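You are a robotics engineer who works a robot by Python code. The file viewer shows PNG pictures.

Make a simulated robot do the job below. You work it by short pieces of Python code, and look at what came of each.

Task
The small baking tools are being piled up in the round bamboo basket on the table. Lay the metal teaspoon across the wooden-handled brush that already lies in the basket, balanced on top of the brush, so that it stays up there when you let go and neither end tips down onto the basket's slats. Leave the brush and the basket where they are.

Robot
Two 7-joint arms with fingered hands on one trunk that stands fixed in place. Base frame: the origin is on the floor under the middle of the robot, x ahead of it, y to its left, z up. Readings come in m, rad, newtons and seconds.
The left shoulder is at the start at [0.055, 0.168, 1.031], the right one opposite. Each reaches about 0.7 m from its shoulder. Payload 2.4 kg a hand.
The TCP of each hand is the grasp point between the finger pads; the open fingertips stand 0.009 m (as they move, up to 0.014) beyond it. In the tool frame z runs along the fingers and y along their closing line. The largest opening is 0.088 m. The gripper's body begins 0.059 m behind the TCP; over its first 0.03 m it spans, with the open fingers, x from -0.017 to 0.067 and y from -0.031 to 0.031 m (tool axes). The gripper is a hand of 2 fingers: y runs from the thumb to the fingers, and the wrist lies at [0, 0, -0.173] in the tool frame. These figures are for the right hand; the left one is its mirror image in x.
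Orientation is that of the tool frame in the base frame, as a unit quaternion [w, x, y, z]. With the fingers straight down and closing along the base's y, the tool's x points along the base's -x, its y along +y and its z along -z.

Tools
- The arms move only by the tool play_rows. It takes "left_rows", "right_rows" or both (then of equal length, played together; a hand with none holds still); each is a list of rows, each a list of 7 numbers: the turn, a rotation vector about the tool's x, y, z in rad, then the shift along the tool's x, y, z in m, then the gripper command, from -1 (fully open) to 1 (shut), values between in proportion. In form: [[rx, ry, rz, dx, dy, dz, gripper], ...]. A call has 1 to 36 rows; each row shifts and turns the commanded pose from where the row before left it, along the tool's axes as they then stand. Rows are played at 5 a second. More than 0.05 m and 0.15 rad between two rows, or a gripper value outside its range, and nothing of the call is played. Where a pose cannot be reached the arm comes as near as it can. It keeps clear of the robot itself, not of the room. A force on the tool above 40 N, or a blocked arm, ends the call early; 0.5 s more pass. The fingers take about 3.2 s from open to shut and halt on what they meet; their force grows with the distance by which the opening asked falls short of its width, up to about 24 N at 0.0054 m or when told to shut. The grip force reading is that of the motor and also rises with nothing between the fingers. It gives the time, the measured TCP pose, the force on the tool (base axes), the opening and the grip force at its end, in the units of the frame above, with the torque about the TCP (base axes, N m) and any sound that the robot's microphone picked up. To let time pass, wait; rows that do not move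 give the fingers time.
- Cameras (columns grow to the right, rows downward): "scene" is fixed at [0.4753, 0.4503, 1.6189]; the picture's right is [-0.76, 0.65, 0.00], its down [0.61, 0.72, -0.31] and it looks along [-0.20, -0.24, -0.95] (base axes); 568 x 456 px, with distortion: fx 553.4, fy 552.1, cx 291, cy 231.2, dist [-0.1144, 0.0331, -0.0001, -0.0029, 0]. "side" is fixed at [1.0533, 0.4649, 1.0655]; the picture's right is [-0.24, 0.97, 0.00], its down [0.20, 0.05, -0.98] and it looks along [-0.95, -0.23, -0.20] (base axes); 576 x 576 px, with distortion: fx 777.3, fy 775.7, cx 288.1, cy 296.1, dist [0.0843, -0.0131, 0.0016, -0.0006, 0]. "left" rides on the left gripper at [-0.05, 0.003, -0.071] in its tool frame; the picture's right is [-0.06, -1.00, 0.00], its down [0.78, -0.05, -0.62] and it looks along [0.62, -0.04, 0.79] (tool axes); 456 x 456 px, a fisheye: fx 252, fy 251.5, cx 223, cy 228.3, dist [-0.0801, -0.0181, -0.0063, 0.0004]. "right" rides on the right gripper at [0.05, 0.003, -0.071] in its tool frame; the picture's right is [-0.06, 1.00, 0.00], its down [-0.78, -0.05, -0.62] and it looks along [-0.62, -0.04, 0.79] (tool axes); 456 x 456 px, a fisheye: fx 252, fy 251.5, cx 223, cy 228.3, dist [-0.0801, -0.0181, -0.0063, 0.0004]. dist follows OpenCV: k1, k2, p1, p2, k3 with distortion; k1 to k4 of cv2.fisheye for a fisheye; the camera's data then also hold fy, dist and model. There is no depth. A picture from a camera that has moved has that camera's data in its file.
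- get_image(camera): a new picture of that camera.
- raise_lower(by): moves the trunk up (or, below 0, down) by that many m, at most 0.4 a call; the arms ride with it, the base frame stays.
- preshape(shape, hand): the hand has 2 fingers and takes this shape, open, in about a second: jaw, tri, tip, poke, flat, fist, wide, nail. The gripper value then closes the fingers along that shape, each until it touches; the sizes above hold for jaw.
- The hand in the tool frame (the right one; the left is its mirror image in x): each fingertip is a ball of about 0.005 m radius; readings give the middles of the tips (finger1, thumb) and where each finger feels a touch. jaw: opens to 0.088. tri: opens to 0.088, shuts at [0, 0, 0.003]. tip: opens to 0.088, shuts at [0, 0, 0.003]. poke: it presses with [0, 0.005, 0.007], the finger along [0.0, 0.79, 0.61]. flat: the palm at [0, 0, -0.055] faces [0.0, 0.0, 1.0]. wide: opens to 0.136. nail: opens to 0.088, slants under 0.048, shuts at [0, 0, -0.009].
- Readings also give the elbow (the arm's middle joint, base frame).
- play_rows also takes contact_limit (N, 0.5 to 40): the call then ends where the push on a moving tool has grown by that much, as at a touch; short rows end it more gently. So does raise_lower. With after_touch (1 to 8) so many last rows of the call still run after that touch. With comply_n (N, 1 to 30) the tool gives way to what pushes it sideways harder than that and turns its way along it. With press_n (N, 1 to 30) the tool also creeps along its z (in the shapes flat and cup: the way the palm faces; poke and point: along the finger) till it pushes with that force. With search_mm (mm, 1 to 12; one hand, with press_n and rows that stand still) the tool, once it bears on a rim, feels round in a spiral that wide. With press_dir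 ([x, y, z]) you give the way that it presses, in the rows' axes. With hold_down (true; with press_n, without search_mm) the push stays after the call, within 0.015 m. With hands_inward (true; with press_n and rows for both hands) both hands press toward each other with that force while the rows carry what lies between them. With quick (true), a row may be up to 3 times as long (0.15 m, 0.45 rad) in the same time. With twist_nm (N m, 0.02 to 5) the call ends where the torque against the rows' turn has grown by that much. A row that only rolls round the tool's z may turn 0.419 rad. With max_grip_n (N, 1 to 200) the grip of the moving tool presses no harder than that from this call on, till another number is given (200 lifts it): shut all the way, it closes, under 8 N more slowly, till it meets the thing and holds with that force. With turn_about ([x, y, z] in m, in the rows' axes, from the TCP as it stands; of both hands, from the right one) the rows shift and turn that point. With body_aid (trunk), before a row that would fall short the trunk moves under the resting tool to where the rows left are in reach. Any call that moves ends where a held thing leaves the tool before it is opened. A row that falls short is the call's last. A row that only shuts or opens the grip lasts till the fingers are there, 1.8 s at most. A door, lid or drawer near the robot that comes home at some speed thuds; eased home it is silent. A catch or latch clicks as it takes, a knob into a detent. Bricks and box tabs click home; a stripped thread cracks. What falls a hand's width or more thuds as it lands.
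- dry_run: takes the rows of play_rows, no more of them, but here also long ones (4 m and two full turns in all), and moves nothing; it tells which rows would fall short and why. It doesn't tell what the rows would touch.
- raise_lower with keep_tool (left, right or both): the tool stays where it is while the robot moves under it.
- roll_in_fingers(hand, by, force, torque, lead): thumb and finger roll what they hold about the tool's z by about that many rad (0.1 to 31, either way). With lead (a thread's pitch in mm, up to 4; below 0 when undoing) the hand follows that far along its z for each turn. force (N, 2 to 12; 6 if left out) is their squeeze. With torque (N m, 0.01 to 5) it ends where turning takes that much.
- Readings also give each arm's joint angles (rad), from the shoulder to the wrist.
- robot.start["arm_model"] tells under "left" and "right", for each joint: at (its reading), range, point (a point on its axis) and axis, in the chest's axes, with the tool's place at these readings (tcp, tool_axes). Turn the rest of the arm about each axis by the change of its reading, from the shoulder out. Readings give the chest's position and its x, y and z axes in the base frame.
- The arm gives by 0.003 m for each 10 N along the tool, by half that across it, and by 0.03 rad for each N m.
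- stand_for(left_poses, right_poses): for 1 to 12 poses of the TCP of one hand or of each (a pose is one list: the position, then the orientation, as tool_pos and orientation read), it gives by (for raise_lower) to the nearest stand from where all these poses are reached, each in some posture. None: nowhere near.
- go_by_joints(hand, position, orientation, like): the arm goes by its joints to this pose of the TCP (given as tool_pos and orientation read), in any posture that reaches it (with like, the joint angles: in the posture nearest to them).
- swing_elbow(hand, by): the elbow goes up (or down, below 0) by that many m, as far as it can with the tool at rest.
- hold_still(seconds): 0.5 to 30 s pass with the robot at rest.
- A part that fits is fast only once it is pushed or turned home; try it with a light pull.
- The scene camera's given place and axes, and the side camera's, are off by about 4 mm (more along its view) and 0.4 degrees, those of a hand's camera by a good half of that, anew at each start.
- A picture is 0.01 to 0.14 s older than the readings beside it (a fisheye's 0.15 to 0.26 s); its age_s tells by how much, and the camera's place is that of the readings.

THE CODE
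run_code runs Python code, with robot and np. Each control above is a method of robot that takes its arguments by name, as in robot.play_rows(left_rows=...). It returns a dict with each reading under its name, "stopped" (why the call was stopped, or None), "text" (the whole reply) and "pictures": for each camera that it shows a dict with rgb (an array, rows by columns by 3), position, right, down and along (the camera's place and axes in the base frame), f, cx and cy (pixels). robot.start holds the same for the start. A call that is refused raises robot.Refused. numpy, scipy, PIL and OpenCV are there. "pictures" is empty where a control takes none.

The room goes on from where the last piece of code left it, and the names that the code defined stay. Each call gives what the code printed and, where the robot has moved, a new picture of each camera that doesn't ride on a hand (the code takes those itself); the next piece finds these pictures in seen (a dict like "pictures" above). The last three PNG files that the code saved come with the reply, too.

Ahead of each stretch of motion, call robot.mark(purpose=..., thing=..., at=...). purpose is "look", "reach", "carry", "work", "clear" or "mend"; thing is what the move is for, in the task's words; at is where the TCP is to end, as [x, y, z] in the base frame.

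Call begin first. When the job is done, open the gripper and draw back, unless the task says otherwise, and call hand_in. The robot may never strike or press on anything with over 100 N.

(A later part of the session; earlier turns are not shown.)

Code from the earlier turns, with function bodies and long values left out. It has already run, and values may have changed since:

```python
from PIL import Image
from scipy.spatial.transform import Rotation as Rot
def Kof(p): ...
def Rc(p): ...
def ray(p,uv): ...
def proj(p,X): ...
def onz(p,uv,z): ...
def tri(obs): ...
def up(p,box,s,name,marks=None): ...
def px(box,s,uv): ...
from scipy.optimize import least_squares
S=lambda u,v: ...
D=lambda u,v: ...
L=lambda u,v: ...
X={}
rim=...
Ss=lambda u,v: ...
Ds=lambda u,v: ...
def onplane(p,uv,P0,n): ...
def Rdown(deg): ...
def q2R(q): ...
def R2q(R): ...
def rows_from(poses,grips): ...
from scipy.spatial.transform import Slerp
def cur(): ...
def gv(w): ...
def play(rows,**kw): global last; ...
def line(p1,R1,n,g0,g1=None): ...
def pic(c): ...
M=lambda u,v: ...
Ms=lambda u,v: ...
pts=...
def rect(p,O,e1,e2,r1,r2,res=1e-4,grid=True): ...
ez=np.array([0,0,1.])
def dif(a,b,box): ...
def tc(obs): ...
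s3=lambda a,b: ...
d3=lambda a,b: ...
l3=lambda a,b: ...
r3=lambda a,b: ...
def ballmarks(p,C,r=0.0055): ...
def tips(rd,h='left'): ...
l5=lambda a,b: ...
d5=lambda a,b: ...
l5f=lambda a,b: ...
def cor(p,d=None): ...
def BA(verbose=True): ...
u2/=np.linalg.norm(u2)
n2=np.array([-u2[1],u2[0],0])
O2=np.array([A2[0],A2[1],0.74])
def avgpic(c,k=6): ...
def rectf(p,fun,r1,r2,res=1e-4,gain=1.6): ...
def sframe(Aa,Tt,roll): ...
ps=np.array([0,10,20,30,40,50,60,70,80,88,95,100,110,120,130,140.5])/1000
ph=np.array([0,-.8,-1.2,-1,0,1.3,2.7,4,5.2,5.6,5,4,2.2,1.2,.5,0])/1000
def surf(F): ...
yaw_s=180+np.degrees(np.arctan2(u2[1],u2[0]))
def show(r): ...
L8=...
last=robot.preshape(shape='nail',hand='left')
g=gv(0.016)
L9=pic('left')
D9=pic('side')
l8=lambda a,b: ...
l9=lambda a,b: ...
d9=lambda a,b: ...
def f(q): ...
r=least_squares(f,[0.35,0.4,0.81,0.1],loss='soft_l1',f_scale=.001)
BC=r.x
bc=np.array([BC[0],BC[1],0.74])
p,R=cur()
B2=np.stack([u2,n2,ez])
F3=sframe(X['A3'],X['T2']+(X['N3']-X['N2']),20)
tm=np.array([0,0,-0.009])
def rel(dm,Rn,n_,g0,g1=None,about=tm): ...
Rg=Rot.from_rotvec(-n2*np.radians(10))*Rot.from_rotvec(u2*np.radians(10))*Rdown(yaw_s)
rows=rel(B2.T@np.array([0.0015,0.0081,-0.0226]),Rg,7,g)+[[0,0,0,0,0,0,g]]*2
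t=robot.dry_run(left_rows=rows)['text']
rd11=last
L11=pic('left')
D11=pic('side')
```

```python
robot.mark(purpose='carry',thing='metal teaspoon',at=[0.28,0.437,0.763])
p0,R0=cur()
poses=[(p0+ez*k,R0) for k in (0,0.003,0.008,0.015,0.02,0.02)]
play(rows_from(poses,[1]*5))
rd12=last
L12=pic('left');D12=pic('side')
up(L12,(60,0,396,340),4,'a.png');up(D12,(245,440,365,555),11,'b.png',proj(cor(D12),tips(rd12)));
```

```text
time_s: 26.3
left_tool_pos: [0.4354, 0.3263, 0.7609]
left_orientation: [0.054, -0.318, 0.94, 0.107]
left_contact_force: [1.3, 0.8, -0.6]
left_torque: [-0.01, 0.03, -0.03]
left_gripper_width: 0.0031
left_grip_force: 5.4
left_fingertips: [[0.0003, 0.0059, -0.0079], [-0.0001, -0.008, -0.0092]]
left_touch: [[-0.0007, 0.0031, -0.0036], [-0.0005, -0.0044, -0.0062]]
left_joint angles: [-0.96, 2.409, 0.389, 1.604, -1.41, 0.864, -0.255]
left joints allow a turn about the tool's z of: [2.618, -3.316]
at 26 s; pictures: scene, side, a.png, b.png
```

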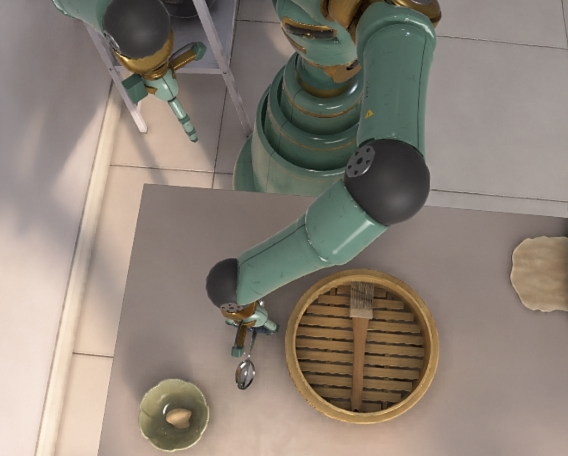

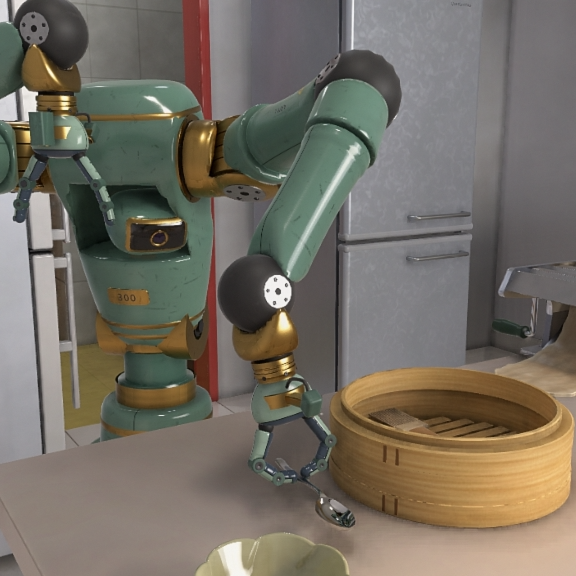

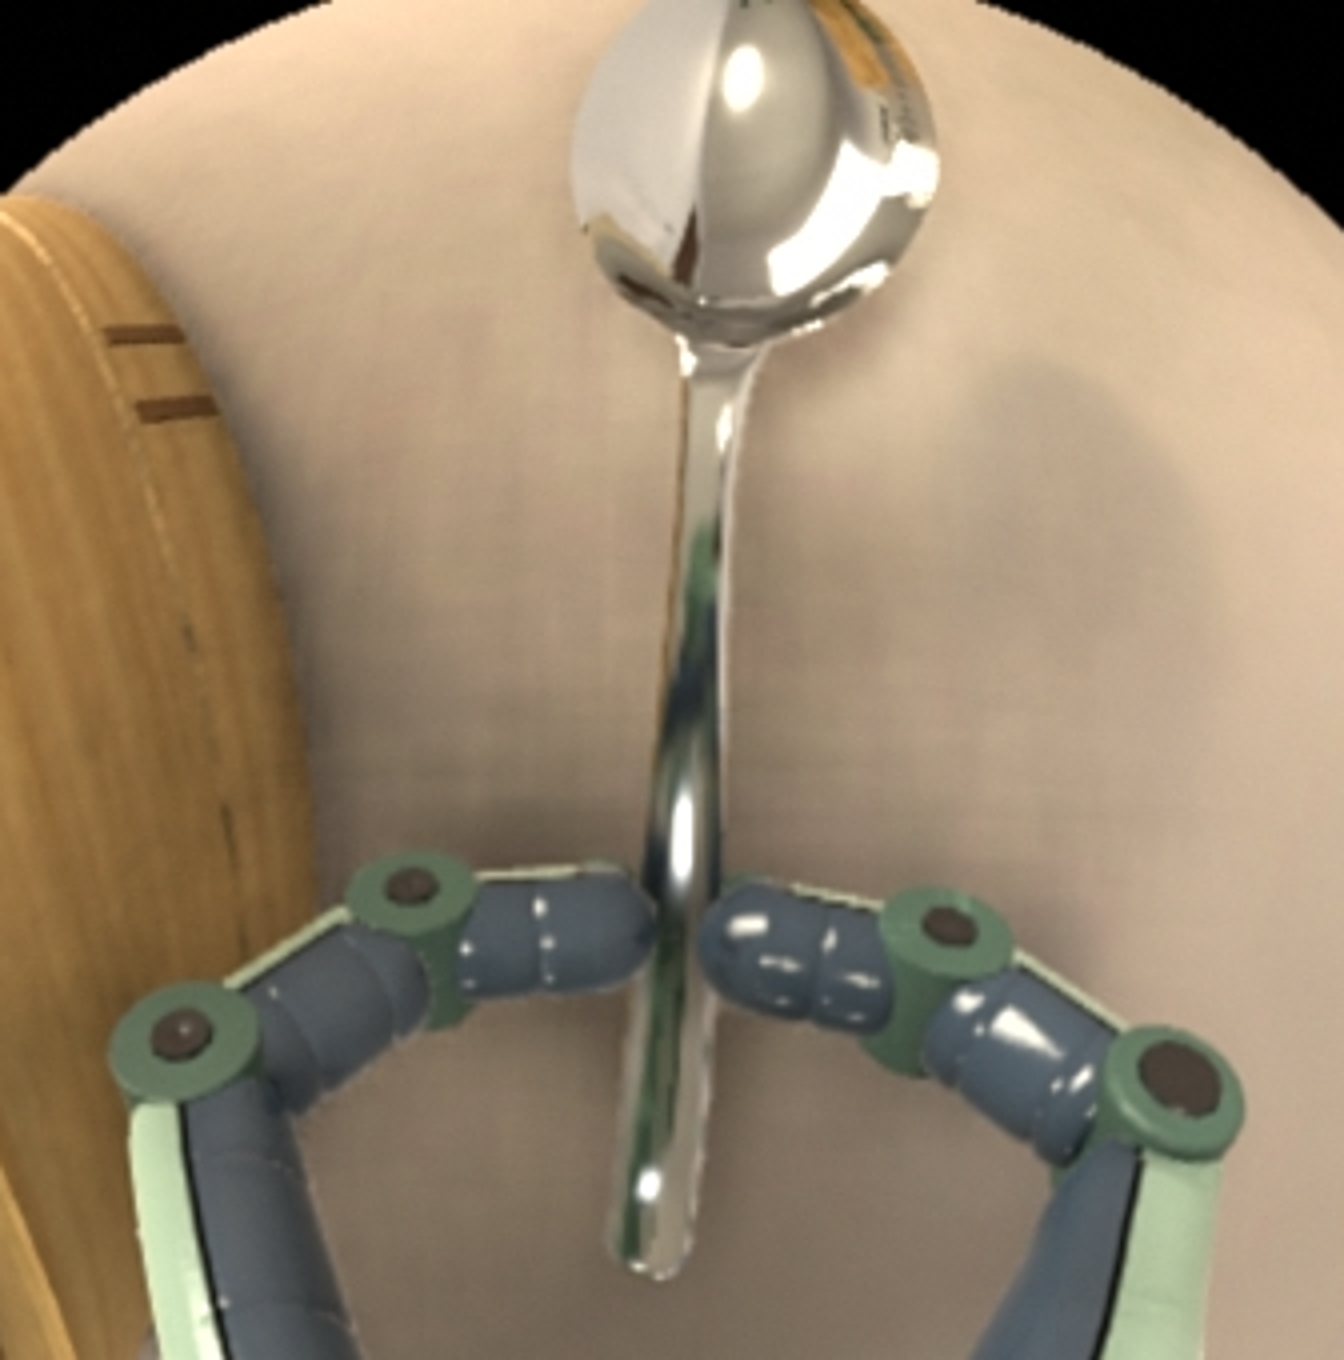

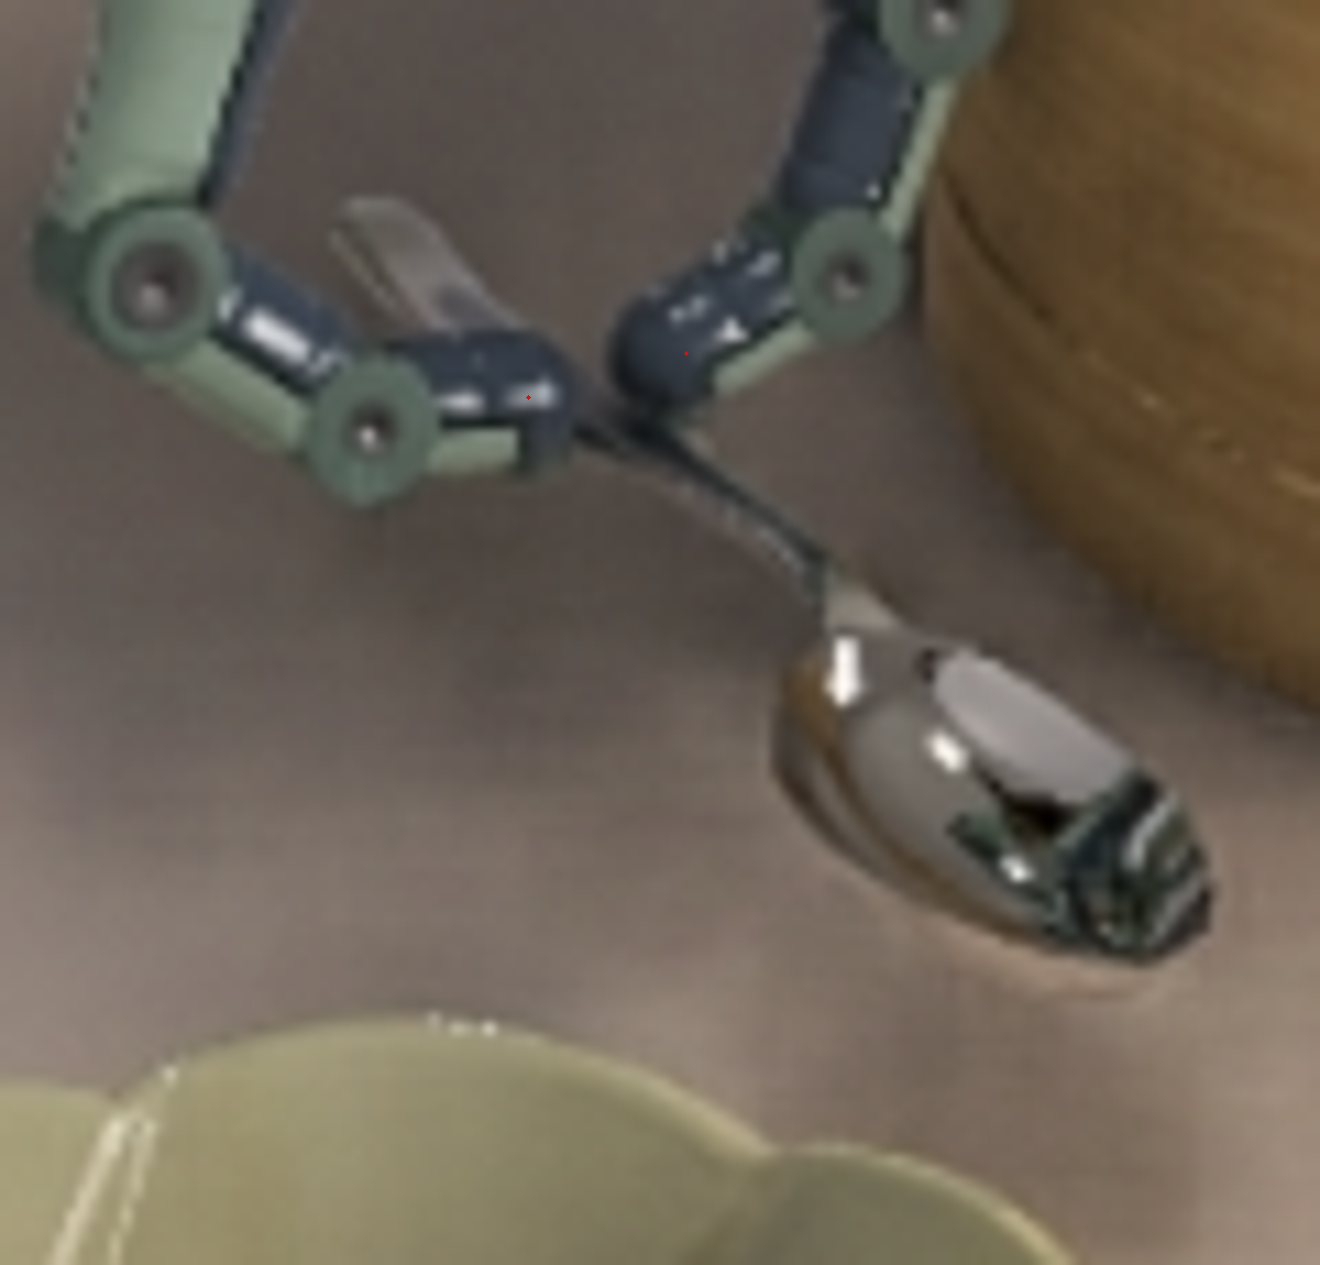

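```python
from scipy.interpolate import PchipInterpolator as PC
ws=np.array([0,.7,2,5,10,20,30,40,50,60,70,80,88,92,95,97,100,105,110,115,120,125,130,135,138,140.3])/1000
ww=np.array([1.2,2.3,3.2,4,4.5,4.65,4.5,4.1,3.5,2.8,2.2,1.8,1.8,2.3,2.9,5,8.7,12,13.6,14.3,14.2,13.2,11.4,8.7,6,2.8])/1000
SH=dict(w=ww.copy(),h=ph.copy(),k=1.0)
sd=np.unique(np.r_[np.linspace(0,.1403,140),ws])
def outline(sh=None):
    sh=sh or SH;w=PC(ws,sh['w'])(sd);h=PC(ps,sh['h'])(sd);s=sd*sh['k']
    o=np.vstack([np.c_[s,w,h],np.c_[s,-w,h][::-1]]);return np.vstack([o,o[:1]])
def pose_R(q): return Rot.from_euler('ZYX',[q[3],-q[4],q[5]],degrees=True)   # yaw, pitch (bowl up), roll
def W(q,Pm): return np.array(q[:3])+pose_R(q).apply(Pm)
def dpoly(C,U):
    a=C[:-1][None];d=(C[1:]-C[:-1])[None];v=U[:,None]-a
    t=np.clip((v*d).sum(2)/((d*d).sum(2)+1e-12),0,1);e=v-t[...,None]*d;n_=np.linalg.norm(e,axis=2);i=n_.argmin(1);j=np.arange(len(U))
    return n_[j,i]*np.sign(d[0,i,0]*e[j,i,1]-d[0,i,1]*e[j,i,0])
def OB(p,o,s,l): return (p,np.array([px(o,s,x) for x in l]))
def fitpose(obs,q0):
    cs=[cor(p) for p,_ in obs];Om=outline()
    f=lambda q:np.concatenate([dpoly(proj(c,W(q,Om)),U) for c,(_,U) in zip(cs,obs)])
    r=least_squares(f,q0,x_scale=[1e-3]*3+[1]*3,loss='soft_l1',f_scale=1.);print('pose',r.x,'rms',np.sqrt(np.mean(r.fun**2)).round(2));return r.x
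obC=[OB(L12,(60,0),4,[(640,5),(595,75),(572,160),(585,230),(625,295),(672,332),(680,420),(676,560),(663,660),(648,780),(640,870),(622,1020),(612,1130),(609,1230),(625,1270),(655,1281),(685,1268),(698,1200),(712,1080),(722,860),(727,700),(729,560),(742,430),(768,352),(830,322),(895,268),(940,170),(925,80),(880,5)]),
OB(D12,(245,440),11,[(331,232),(345,203),(385,198),(430,222),(490,295),(380,292),(700,448),(780,520),(690,500),(770,560),(880,608),(970,648),(1060,700),(1150,775),(1205,860),(1208,920),(1140,962),(773,740),(790,665)])]
qC=fitpose(obC,[*(X['A3']+ez*.02),37,3,-10])
def intool(q,rd):
    p=np.array(rd['left_tool_pos']);R=q2R(rd['left_orientation']);M_=(Rdown(180)*R.inv()*pose_R(q)).as_euler('ZYX',degrees=True)
    print('in tool: end',R.inv().apply(q[:3]-p),'yaw,pitch,roll',M_*[1,-1,1])
intool(qC,rd12)
obB=[OB(L11,(60,0),4,[(600,5),(560,70),(546,150),(565,230),(615,295),(668,332),(684,420),(682,560),(671,660),(655,780),(646,870),(634,1020),(622,1130),(619,1230),(632,1258),(660,1266),(692,1257),(708,1190),(720,1070),(730,860),(736,700),(740,560),(752,430),(775,348),(835,320),(895,258),(935,150),(920,65),(880,5)]),
OB(D11,(245,455),12,[(358,345),(375,318),(420,308),(470,325),(540,400),(410,405),(770,555),(850,610),(760,605),(840,658),(965,700),(1060,735),(1160,775),(1260,850),(1335,940),(1350,1000),(1270,1065),(865,840),(882,780)])]
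qB=fitpose(obB,[*(X['A3']),37,3,0]);intool(qB,rd11)
up(L12,(60,0,396,340),4,'a.png',proj(cor(L12),W(qC,outline()[::2])));up(D12,(245,440,365,555),11,'b.png',proj(cor(D12),W(qC,outline()[::2])));
```

```text
pose [ 0.3961  0.293   0.7634 36.9037 -0.0314 -6.5413] rms 0.82
in tool: end [ 0.0502 -0.0014 -0.0116] yaw,pitch,roll [ -1.3186  -9.7216 -16.3774]
pose [ 0.3987  0.2919  0.7423 38.1925  2.9058  2.2475] rms 1.17
in tool: end [ 0.0487 -0.0046 -0.0104] yaw,pitch,roll [ 0.4571 -7.1507 -7.2585]
at 26 s; pictures: a.png, b.png
```

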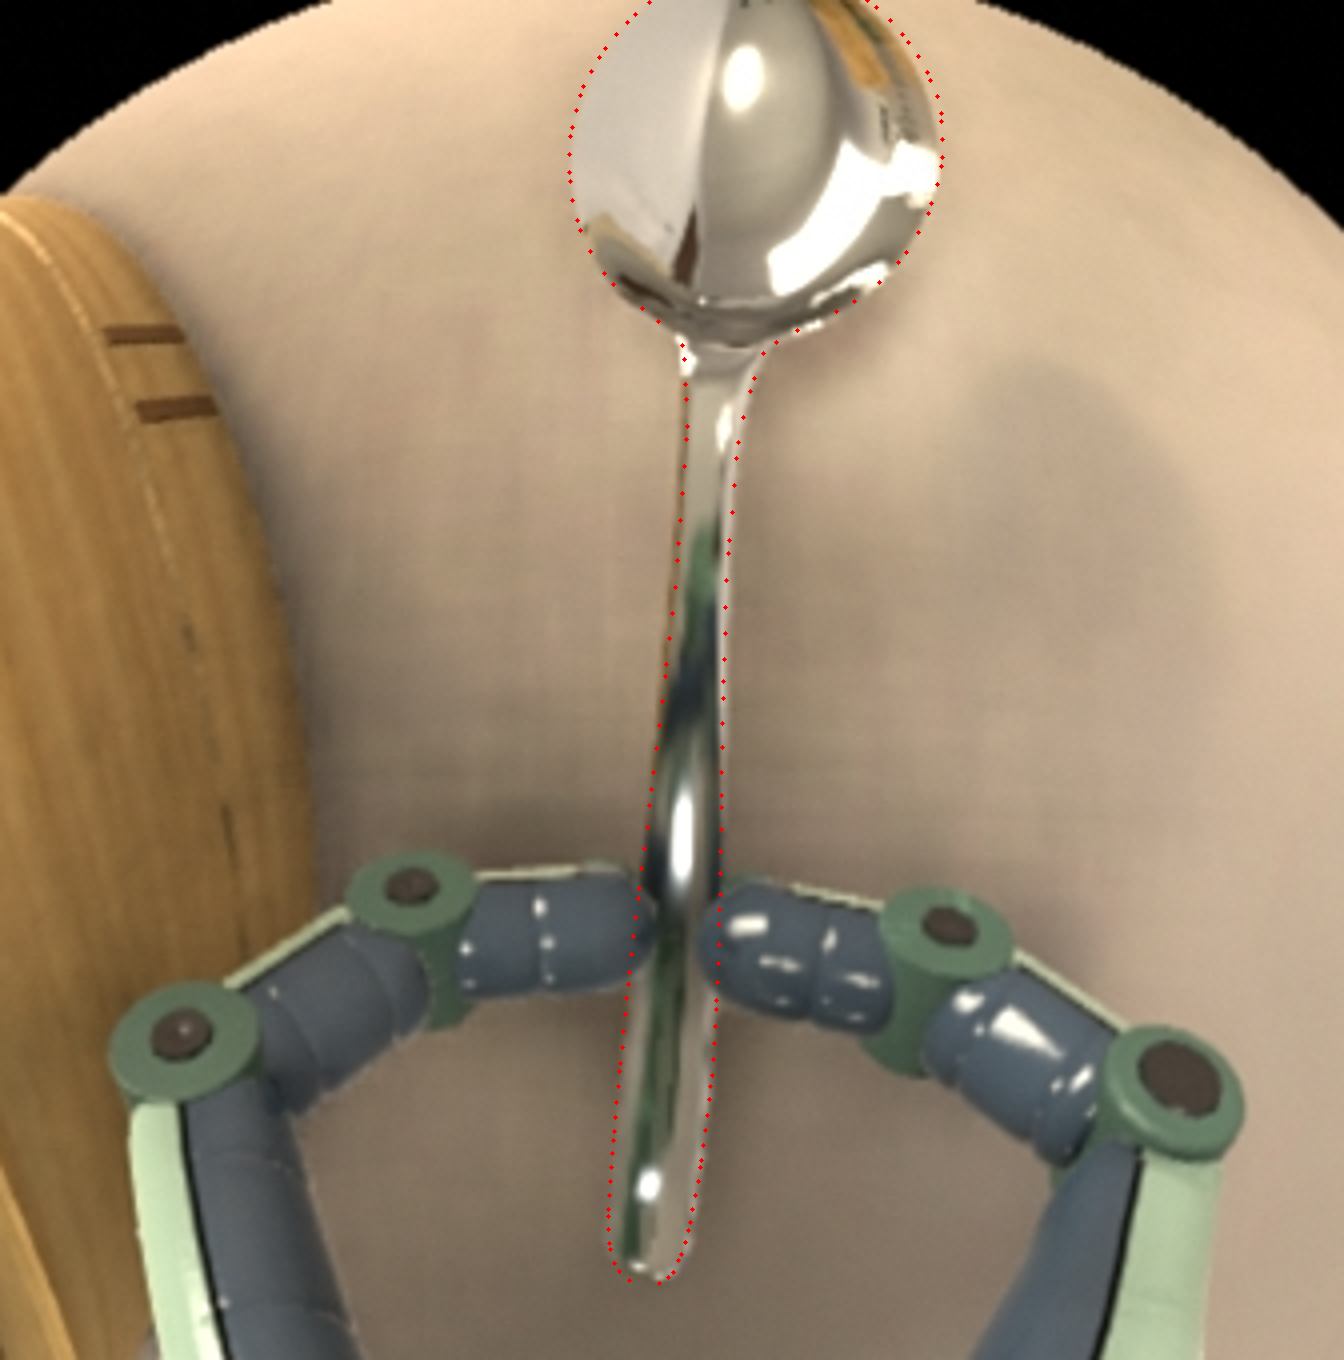

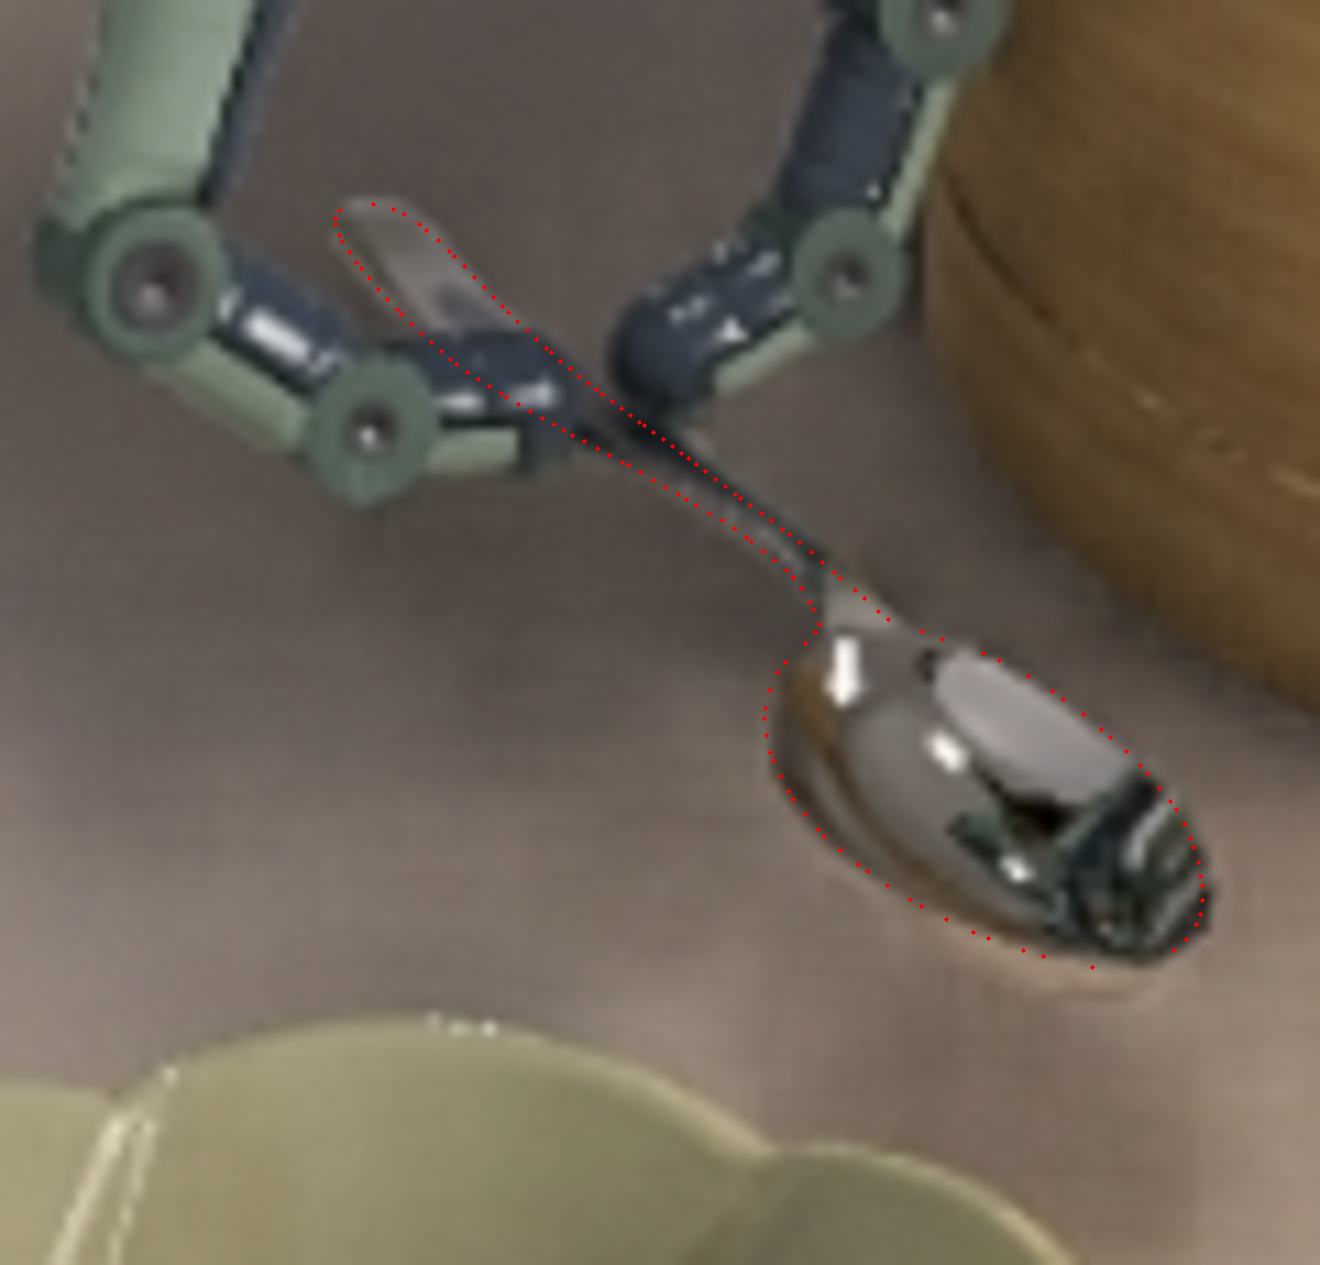

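```python
last=robot.hold_still(seconds=1.0);show(last);rd13=last
L13=pic('left');D13=pic('side')
a=up(L12,(180,0,320,340),4,'a.png');b=up(L13,(180,0,320,340),4,'a.png');Image.fromarray(np.hstack([a,b])).save('a.png')
up(D13,(245,440,365,555),11,'b.png',proj(cor(D13),W(qC,outline()[::2])));
```

```text
time_s: 27.3
left_tool_pos: [0.4354, 0.3262, 0.7609]
left_orientation: [0.055, -0.317, 0.941, 0.107]
left_contact_force: [0.5, 0.3, -0.2]
left_mean force: [-0.23, -0.04, -0.22]
left_torque: [0.01, -0.01, -0.02]
left_gripper_width: 0.0033
left_grip_force: 5.3
left_fingertips: [[0.0004, 0.0062, -0.0087], [-0.0001, -0.008, -0.0092]]
left_touch: [[0.0, 0.0021, -0.0048], [-0.0012, -0.0045, -0.005]]
left_joint angles: [-0.958, 2.409, 0.389, 1.604, -1.408, 0.864, -0.255]
at 27 s; pictures: scene, side, a.png, b.png
```

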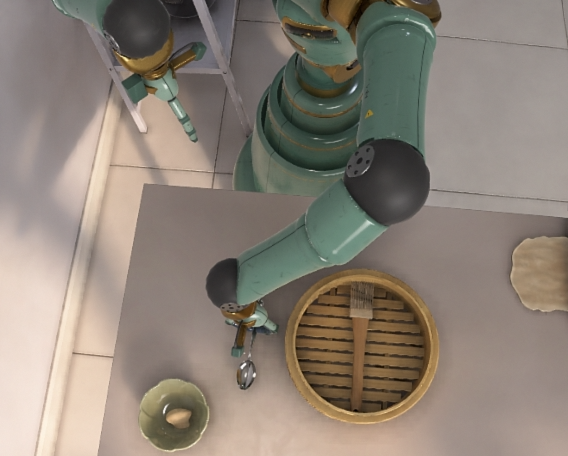

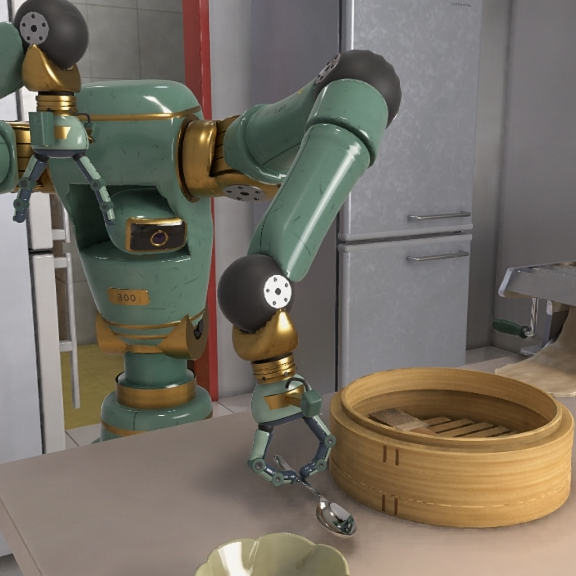

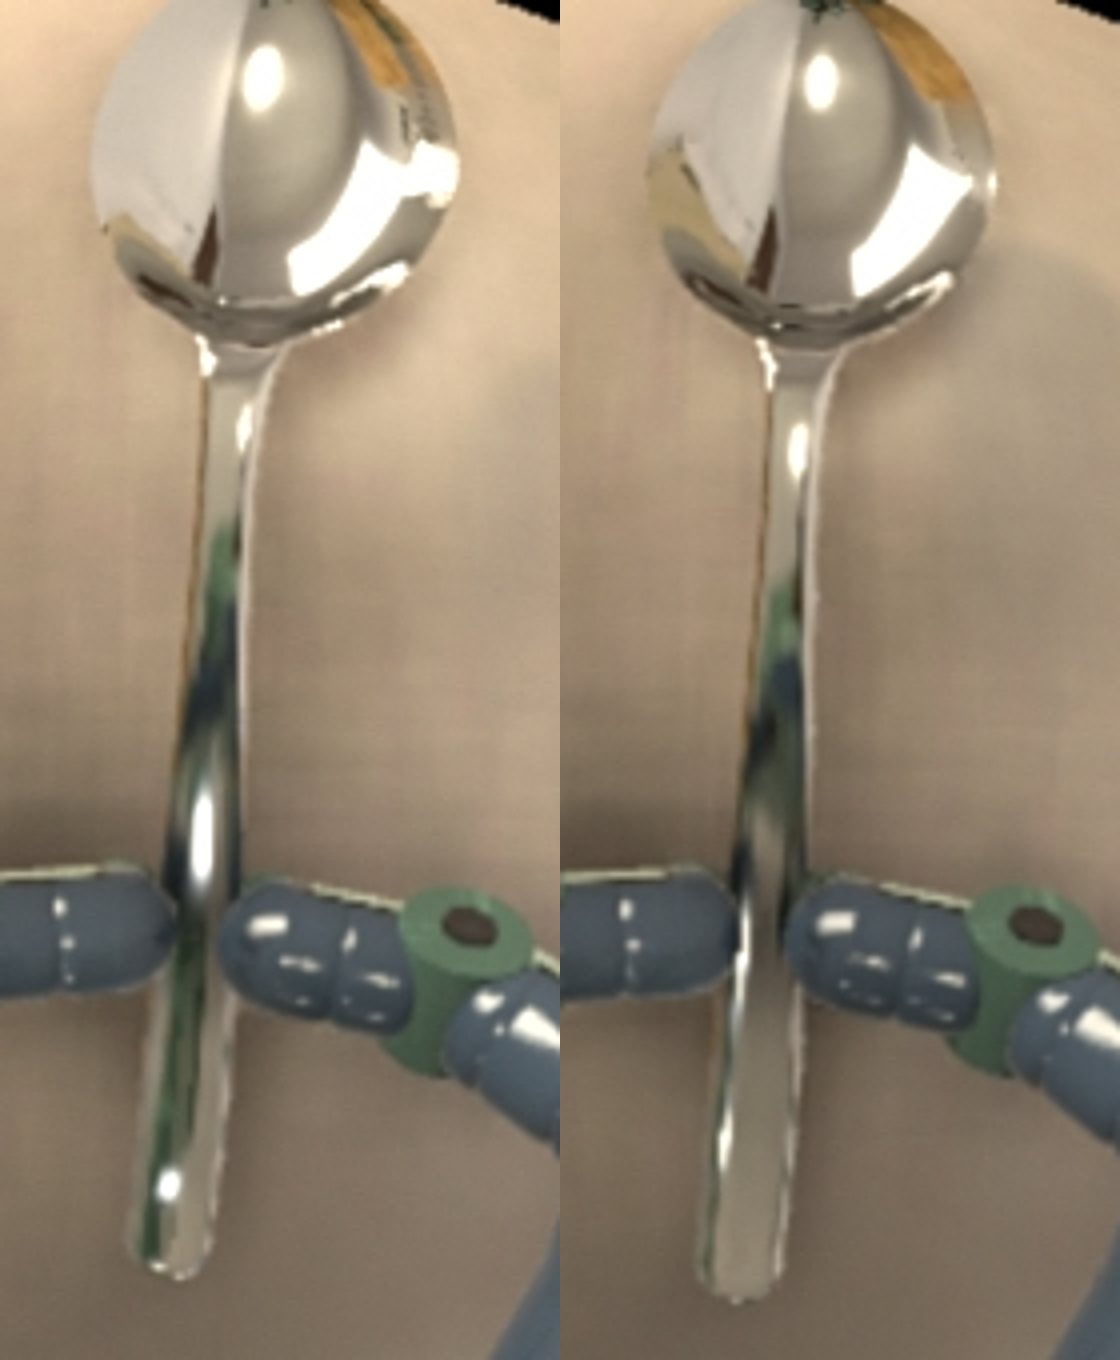

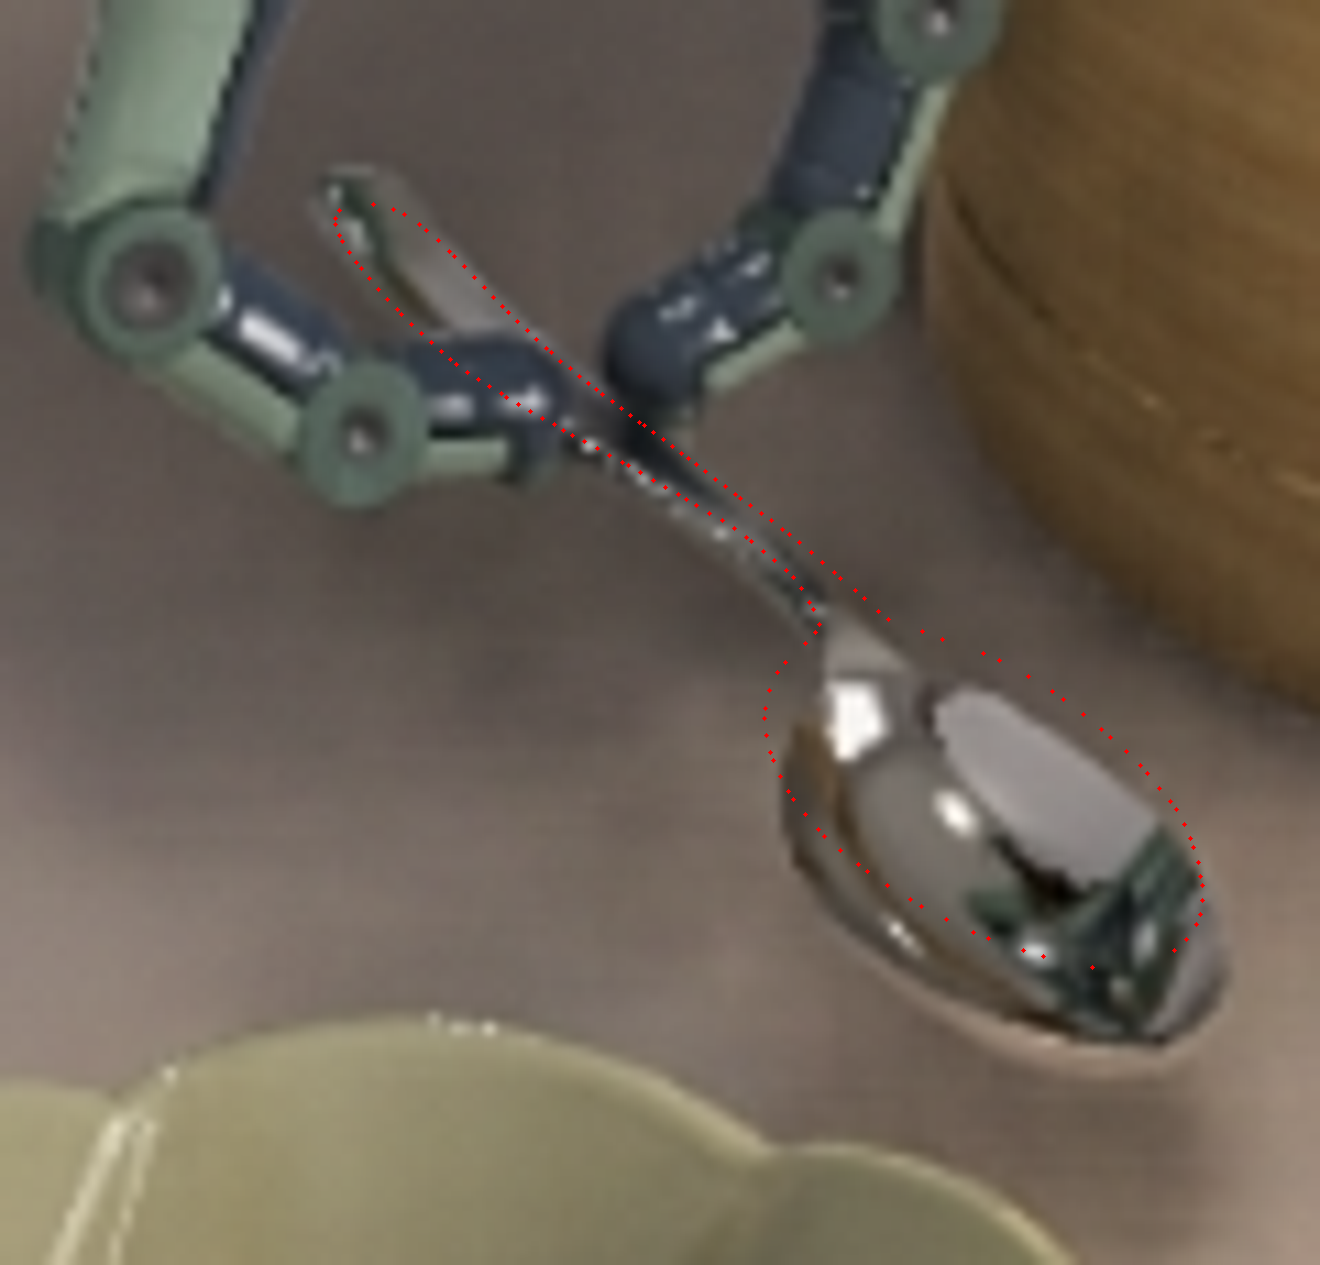

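```python
play([[0,0,0,0,0,0,1]]*5,max_grip_n=11);rd14=last
L14=pic('left');D14=pic('side')
a=up(L13,(180,0,320,340),4,'a.png');b=up(L14,(180,0,320,340),4,'a.png');Image.fromarray(np.hstack([a,b])).save('a.png')
up(D14,(245,440,365,555),11,'b.png',proj(cor(D14),W(qC,outline()[::2])));
```

```text
time_s: 28.4
left_tool_pos: [0.4354, 0.3262, 0.7609]
left_orientation: [0.055, -0.317, 0.941, 0.107]
left_contact_force: [-0.2, 0.2, 0.4]
left_mean force: [-0.01, -0.01, -0.38]
left_torque: [-0.01, 0.01, 0.0]
left_gripper_width: 0.0028
left_grip_force: 11.1
left_fingertips: [[0.0004, 0.0062, -0.0087], [-0.0001, -0.008, -0.0092]]
left_touch: [[-0.0027, 0.0021, -0.0042], [-0.001, -0.0042, -0.0056]]
left_joint angles: [-0.958, 2.409, 0.389, 1.604, -1.408, 0.864, -0.255]
left joints allow a turn about the tool's z of: [2.618, -3.316]
at 28 s; pictures: scene, side, a.png, b.png
```

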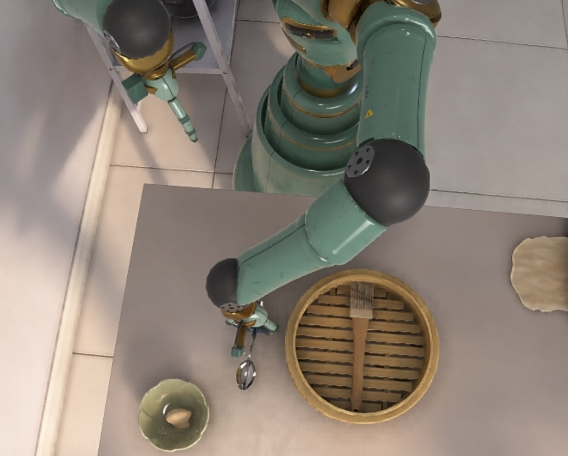

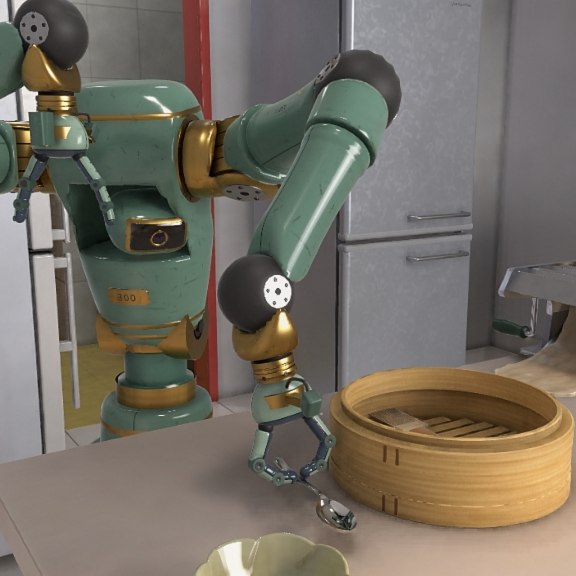

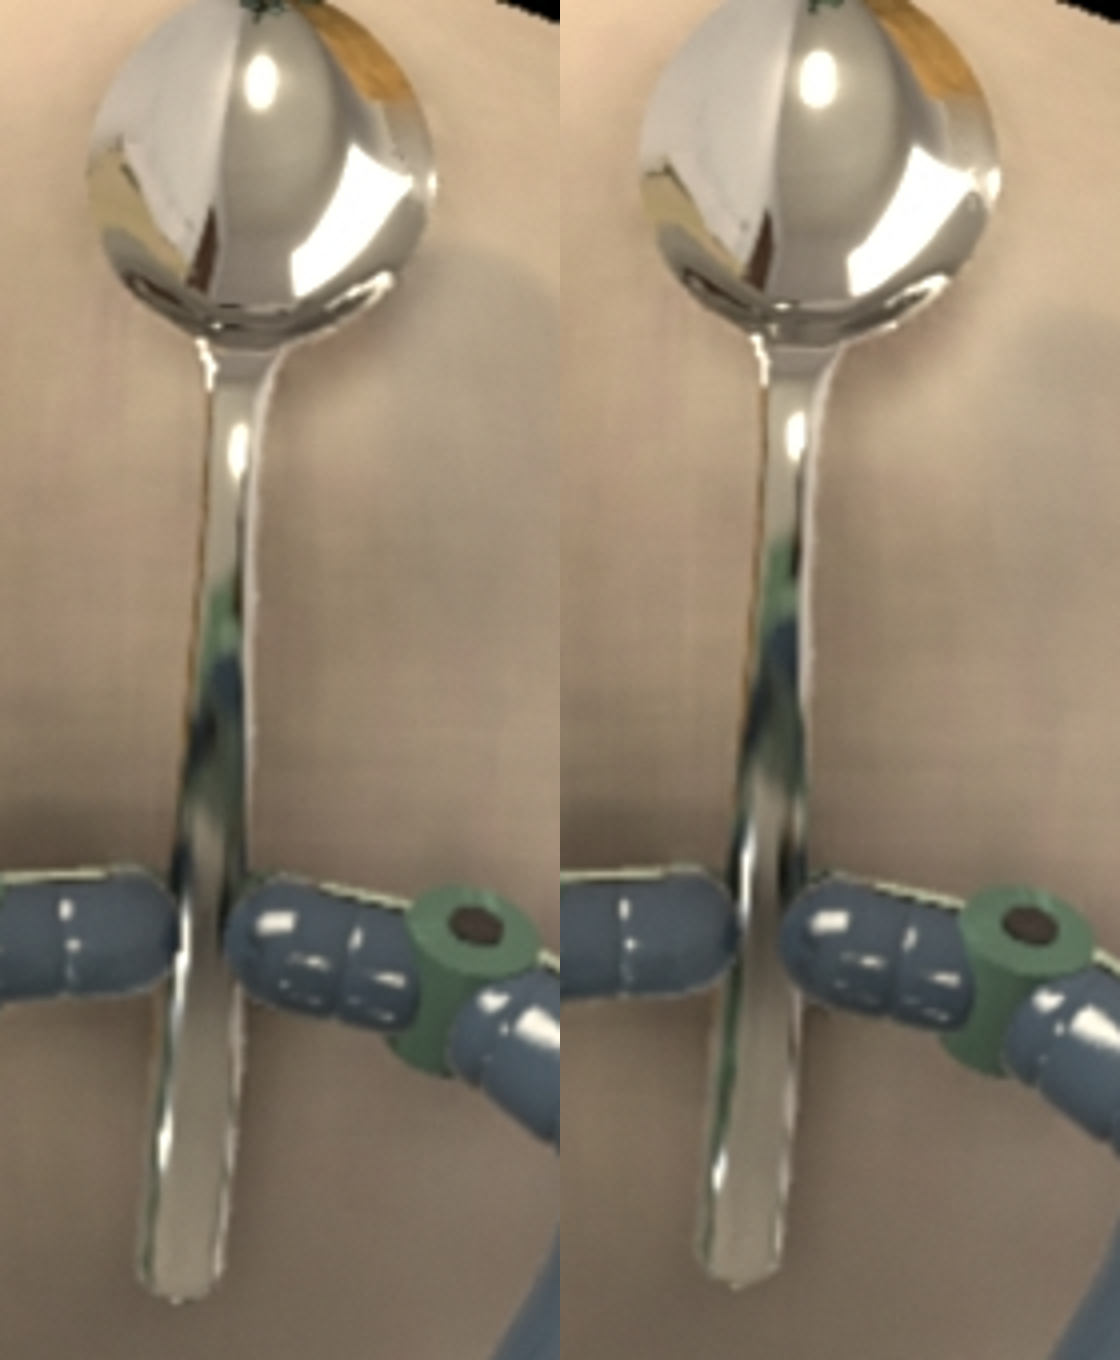

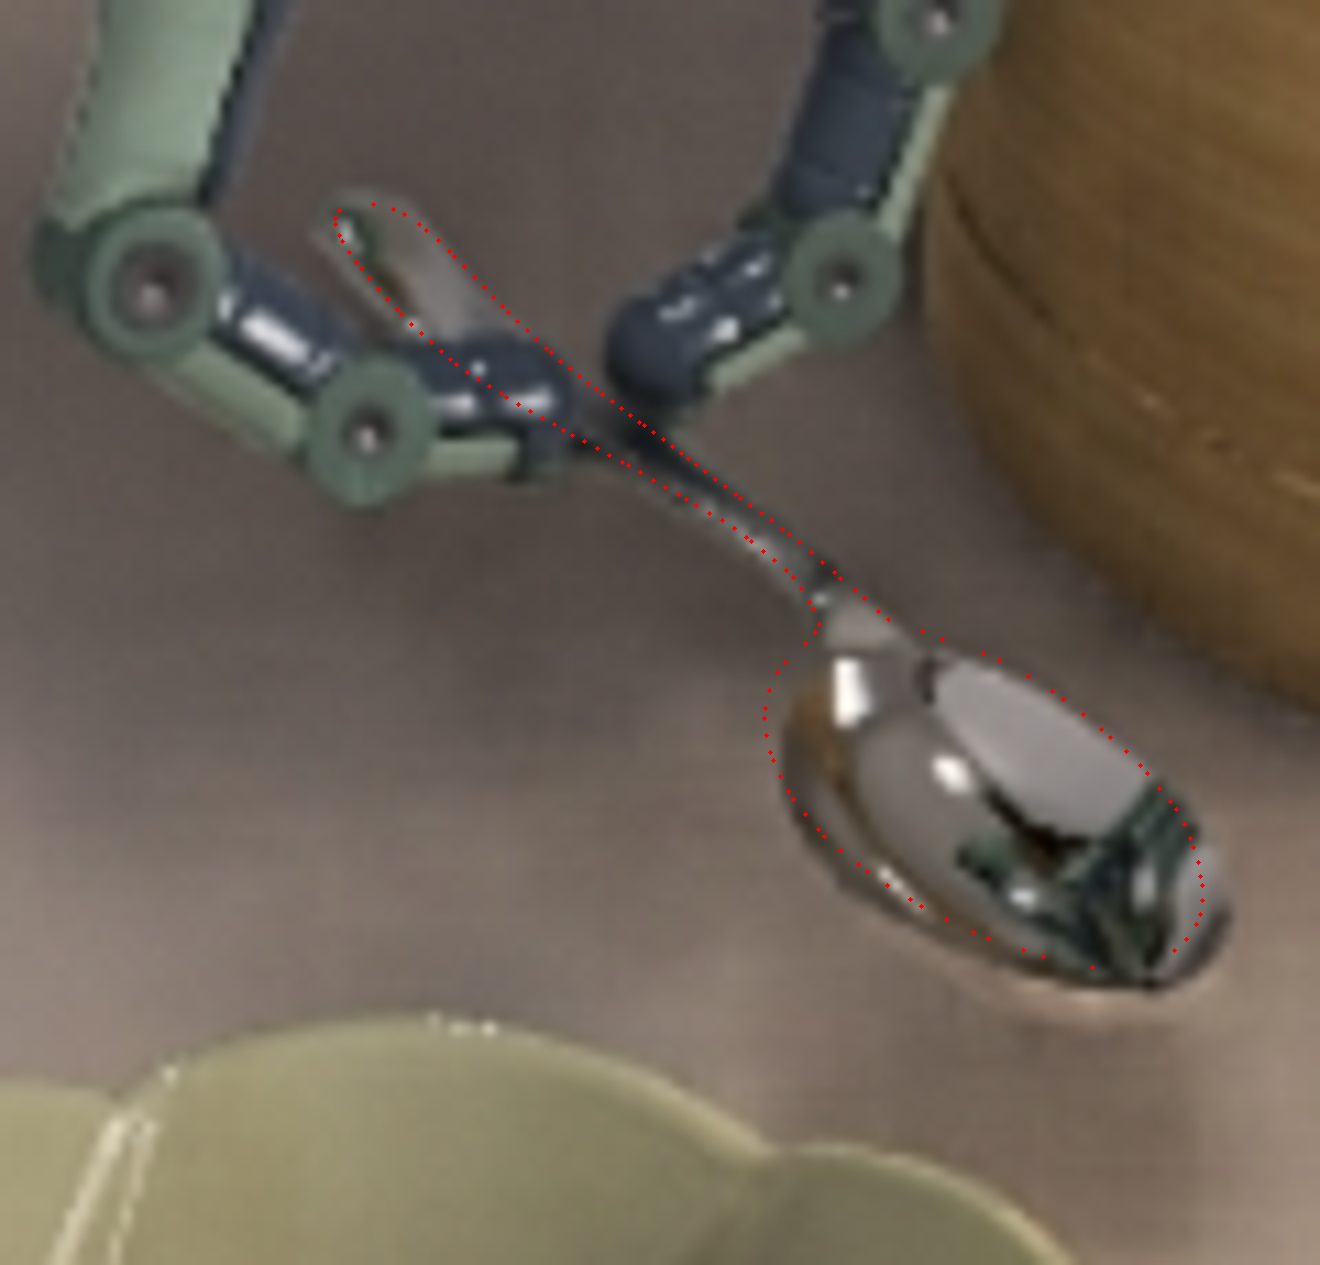

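```python
def bez(Pc,t):
    Pc=[np.array(x,float) for x in Pc]
    while len(Pc)>1: Pc=[a+(b-a)*t for a,b in zip(Pc[:-1],Pc[1:])]
    return Pc[0]
p0,R0=cur()
Rz=lambda d:Rot.from_euler('z',d,degrees=True)
ctrl=[p0,p0+[0.002,-0.002,0.07],[0.43,0.33,0.862],[0.385,0.365,0.86]]
t=np.linspace(0,1,15);s=0.5*t+0.5*(3*t**2-2*t**3)
k=np.clip((t-0.2)/0.8,0,1);k=0.6*k+0.4*(3*k**2-2*k**3)
poses=[(bez(ctrl,a),Rz(62*b)*R0) for a,b in zip(s,k)]
sp_tool=R0.inv().apply(W(qC,outline())-p0)
for p_,R_ in poses:
    Q=p_+R_.apply(sp_tool);rr=np.linalg.norm(Q[:,:2]-BC[:2],axis=1)
    print(p_,np.hypot(np.maximum(rr-.113,0),np.maximum(Q[:,2]-.01-.8135,0)).min().round(3))
rows=rows_from(poses,[1]*14);print(np.linalg.norm(np.array(rows)[:,:3],axis=1).max())
ext=rows_from([poses[-1],(np.array([.325,.393,.85]),Rz(114)*R0),(np.array([.325,.393,.762]),Rz(114)*R0)],[1,1])
t_=robot.dry_run(left_rows=rows+ext)['text'];print(t_)
if 'every row is in reach' in t_:
    play(rows+[[0,0,0,0,0,0,1]]);rd15=last
    L15=avgpic('left',4);D15=avgpic('side',4);S15=pic('scene');R15=avgpic('right',4)
    up(L15,(0,0,456,456),3,'a.png');c=proj(cor(D15),cur()[0]).astype(int);print(c)
    up(D15,(c[0]-65,c[1]-45,c[0]+115,c[1]+25),10,'b.png');up(R15,(330,110,456,260),8,'c.png');
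```

```text
[0.4354 0.3262 0.7609] 0.044
[0.4356 0.326  0.7697] 0.044
[0.4357 0.3259 0.7806] 0.044
[0.4355 0.3259 0.7926] 0.044
[0.4348 0.3264 0.805 ] 0.044
[0.4334 0.3274 0.8169] 0.037
[0.4311 0.3292 0.8279] 0.029
[0.4278 0.3317 0.8375] 0.024
[0.4234 0.3352 0.8453] 0.024
[0.4179 0.3394 0.8513] 0.029
[0.4115 0.3444 0.8556] 0.034
[0.4044 0.3499 0.8582] 0.036
[0.3973 0.3554 0.8596] 0.038
[0.3906 0.3606 0.8601] 0.038
[0.385 0.365 0.86 ] 0.038
0.11576719952402446
every row is in reach
left fingertips at the last pose, as now bent (base frame): [[0.325, 0.388, 0.771], [0.332, 0.4, 0.769]]
time_s: 31.0
left_tool_pos: [0.4053, 0.3506, 0.858]
left_orientation: [0.006, -0.673, 0.73, 0.12]
left_contact_force: [0.5, 0.8, -0.2]
left_torque: [-0.01, -0.03, -0.04]
left_gripper_width: 0.0003
left_grip_force: 8.9
left_fingertips: [[-0.0003, 0.002, -0.0101], [0.0001, -0.0048, -0.0105]]
left_joint angles: [-0.667, 2.311, 0.36, 1.6, -1.157, 1.239, 0.281]
left joints allow a turn about the tool's z of: [3.316, -2.793]
stopped in row 12 (left hand): the held thing left the tool; the commanded pose is now the measured one
[336 368]
at 31 s; pictures: scene, side, a.png, b.png, c.png
```

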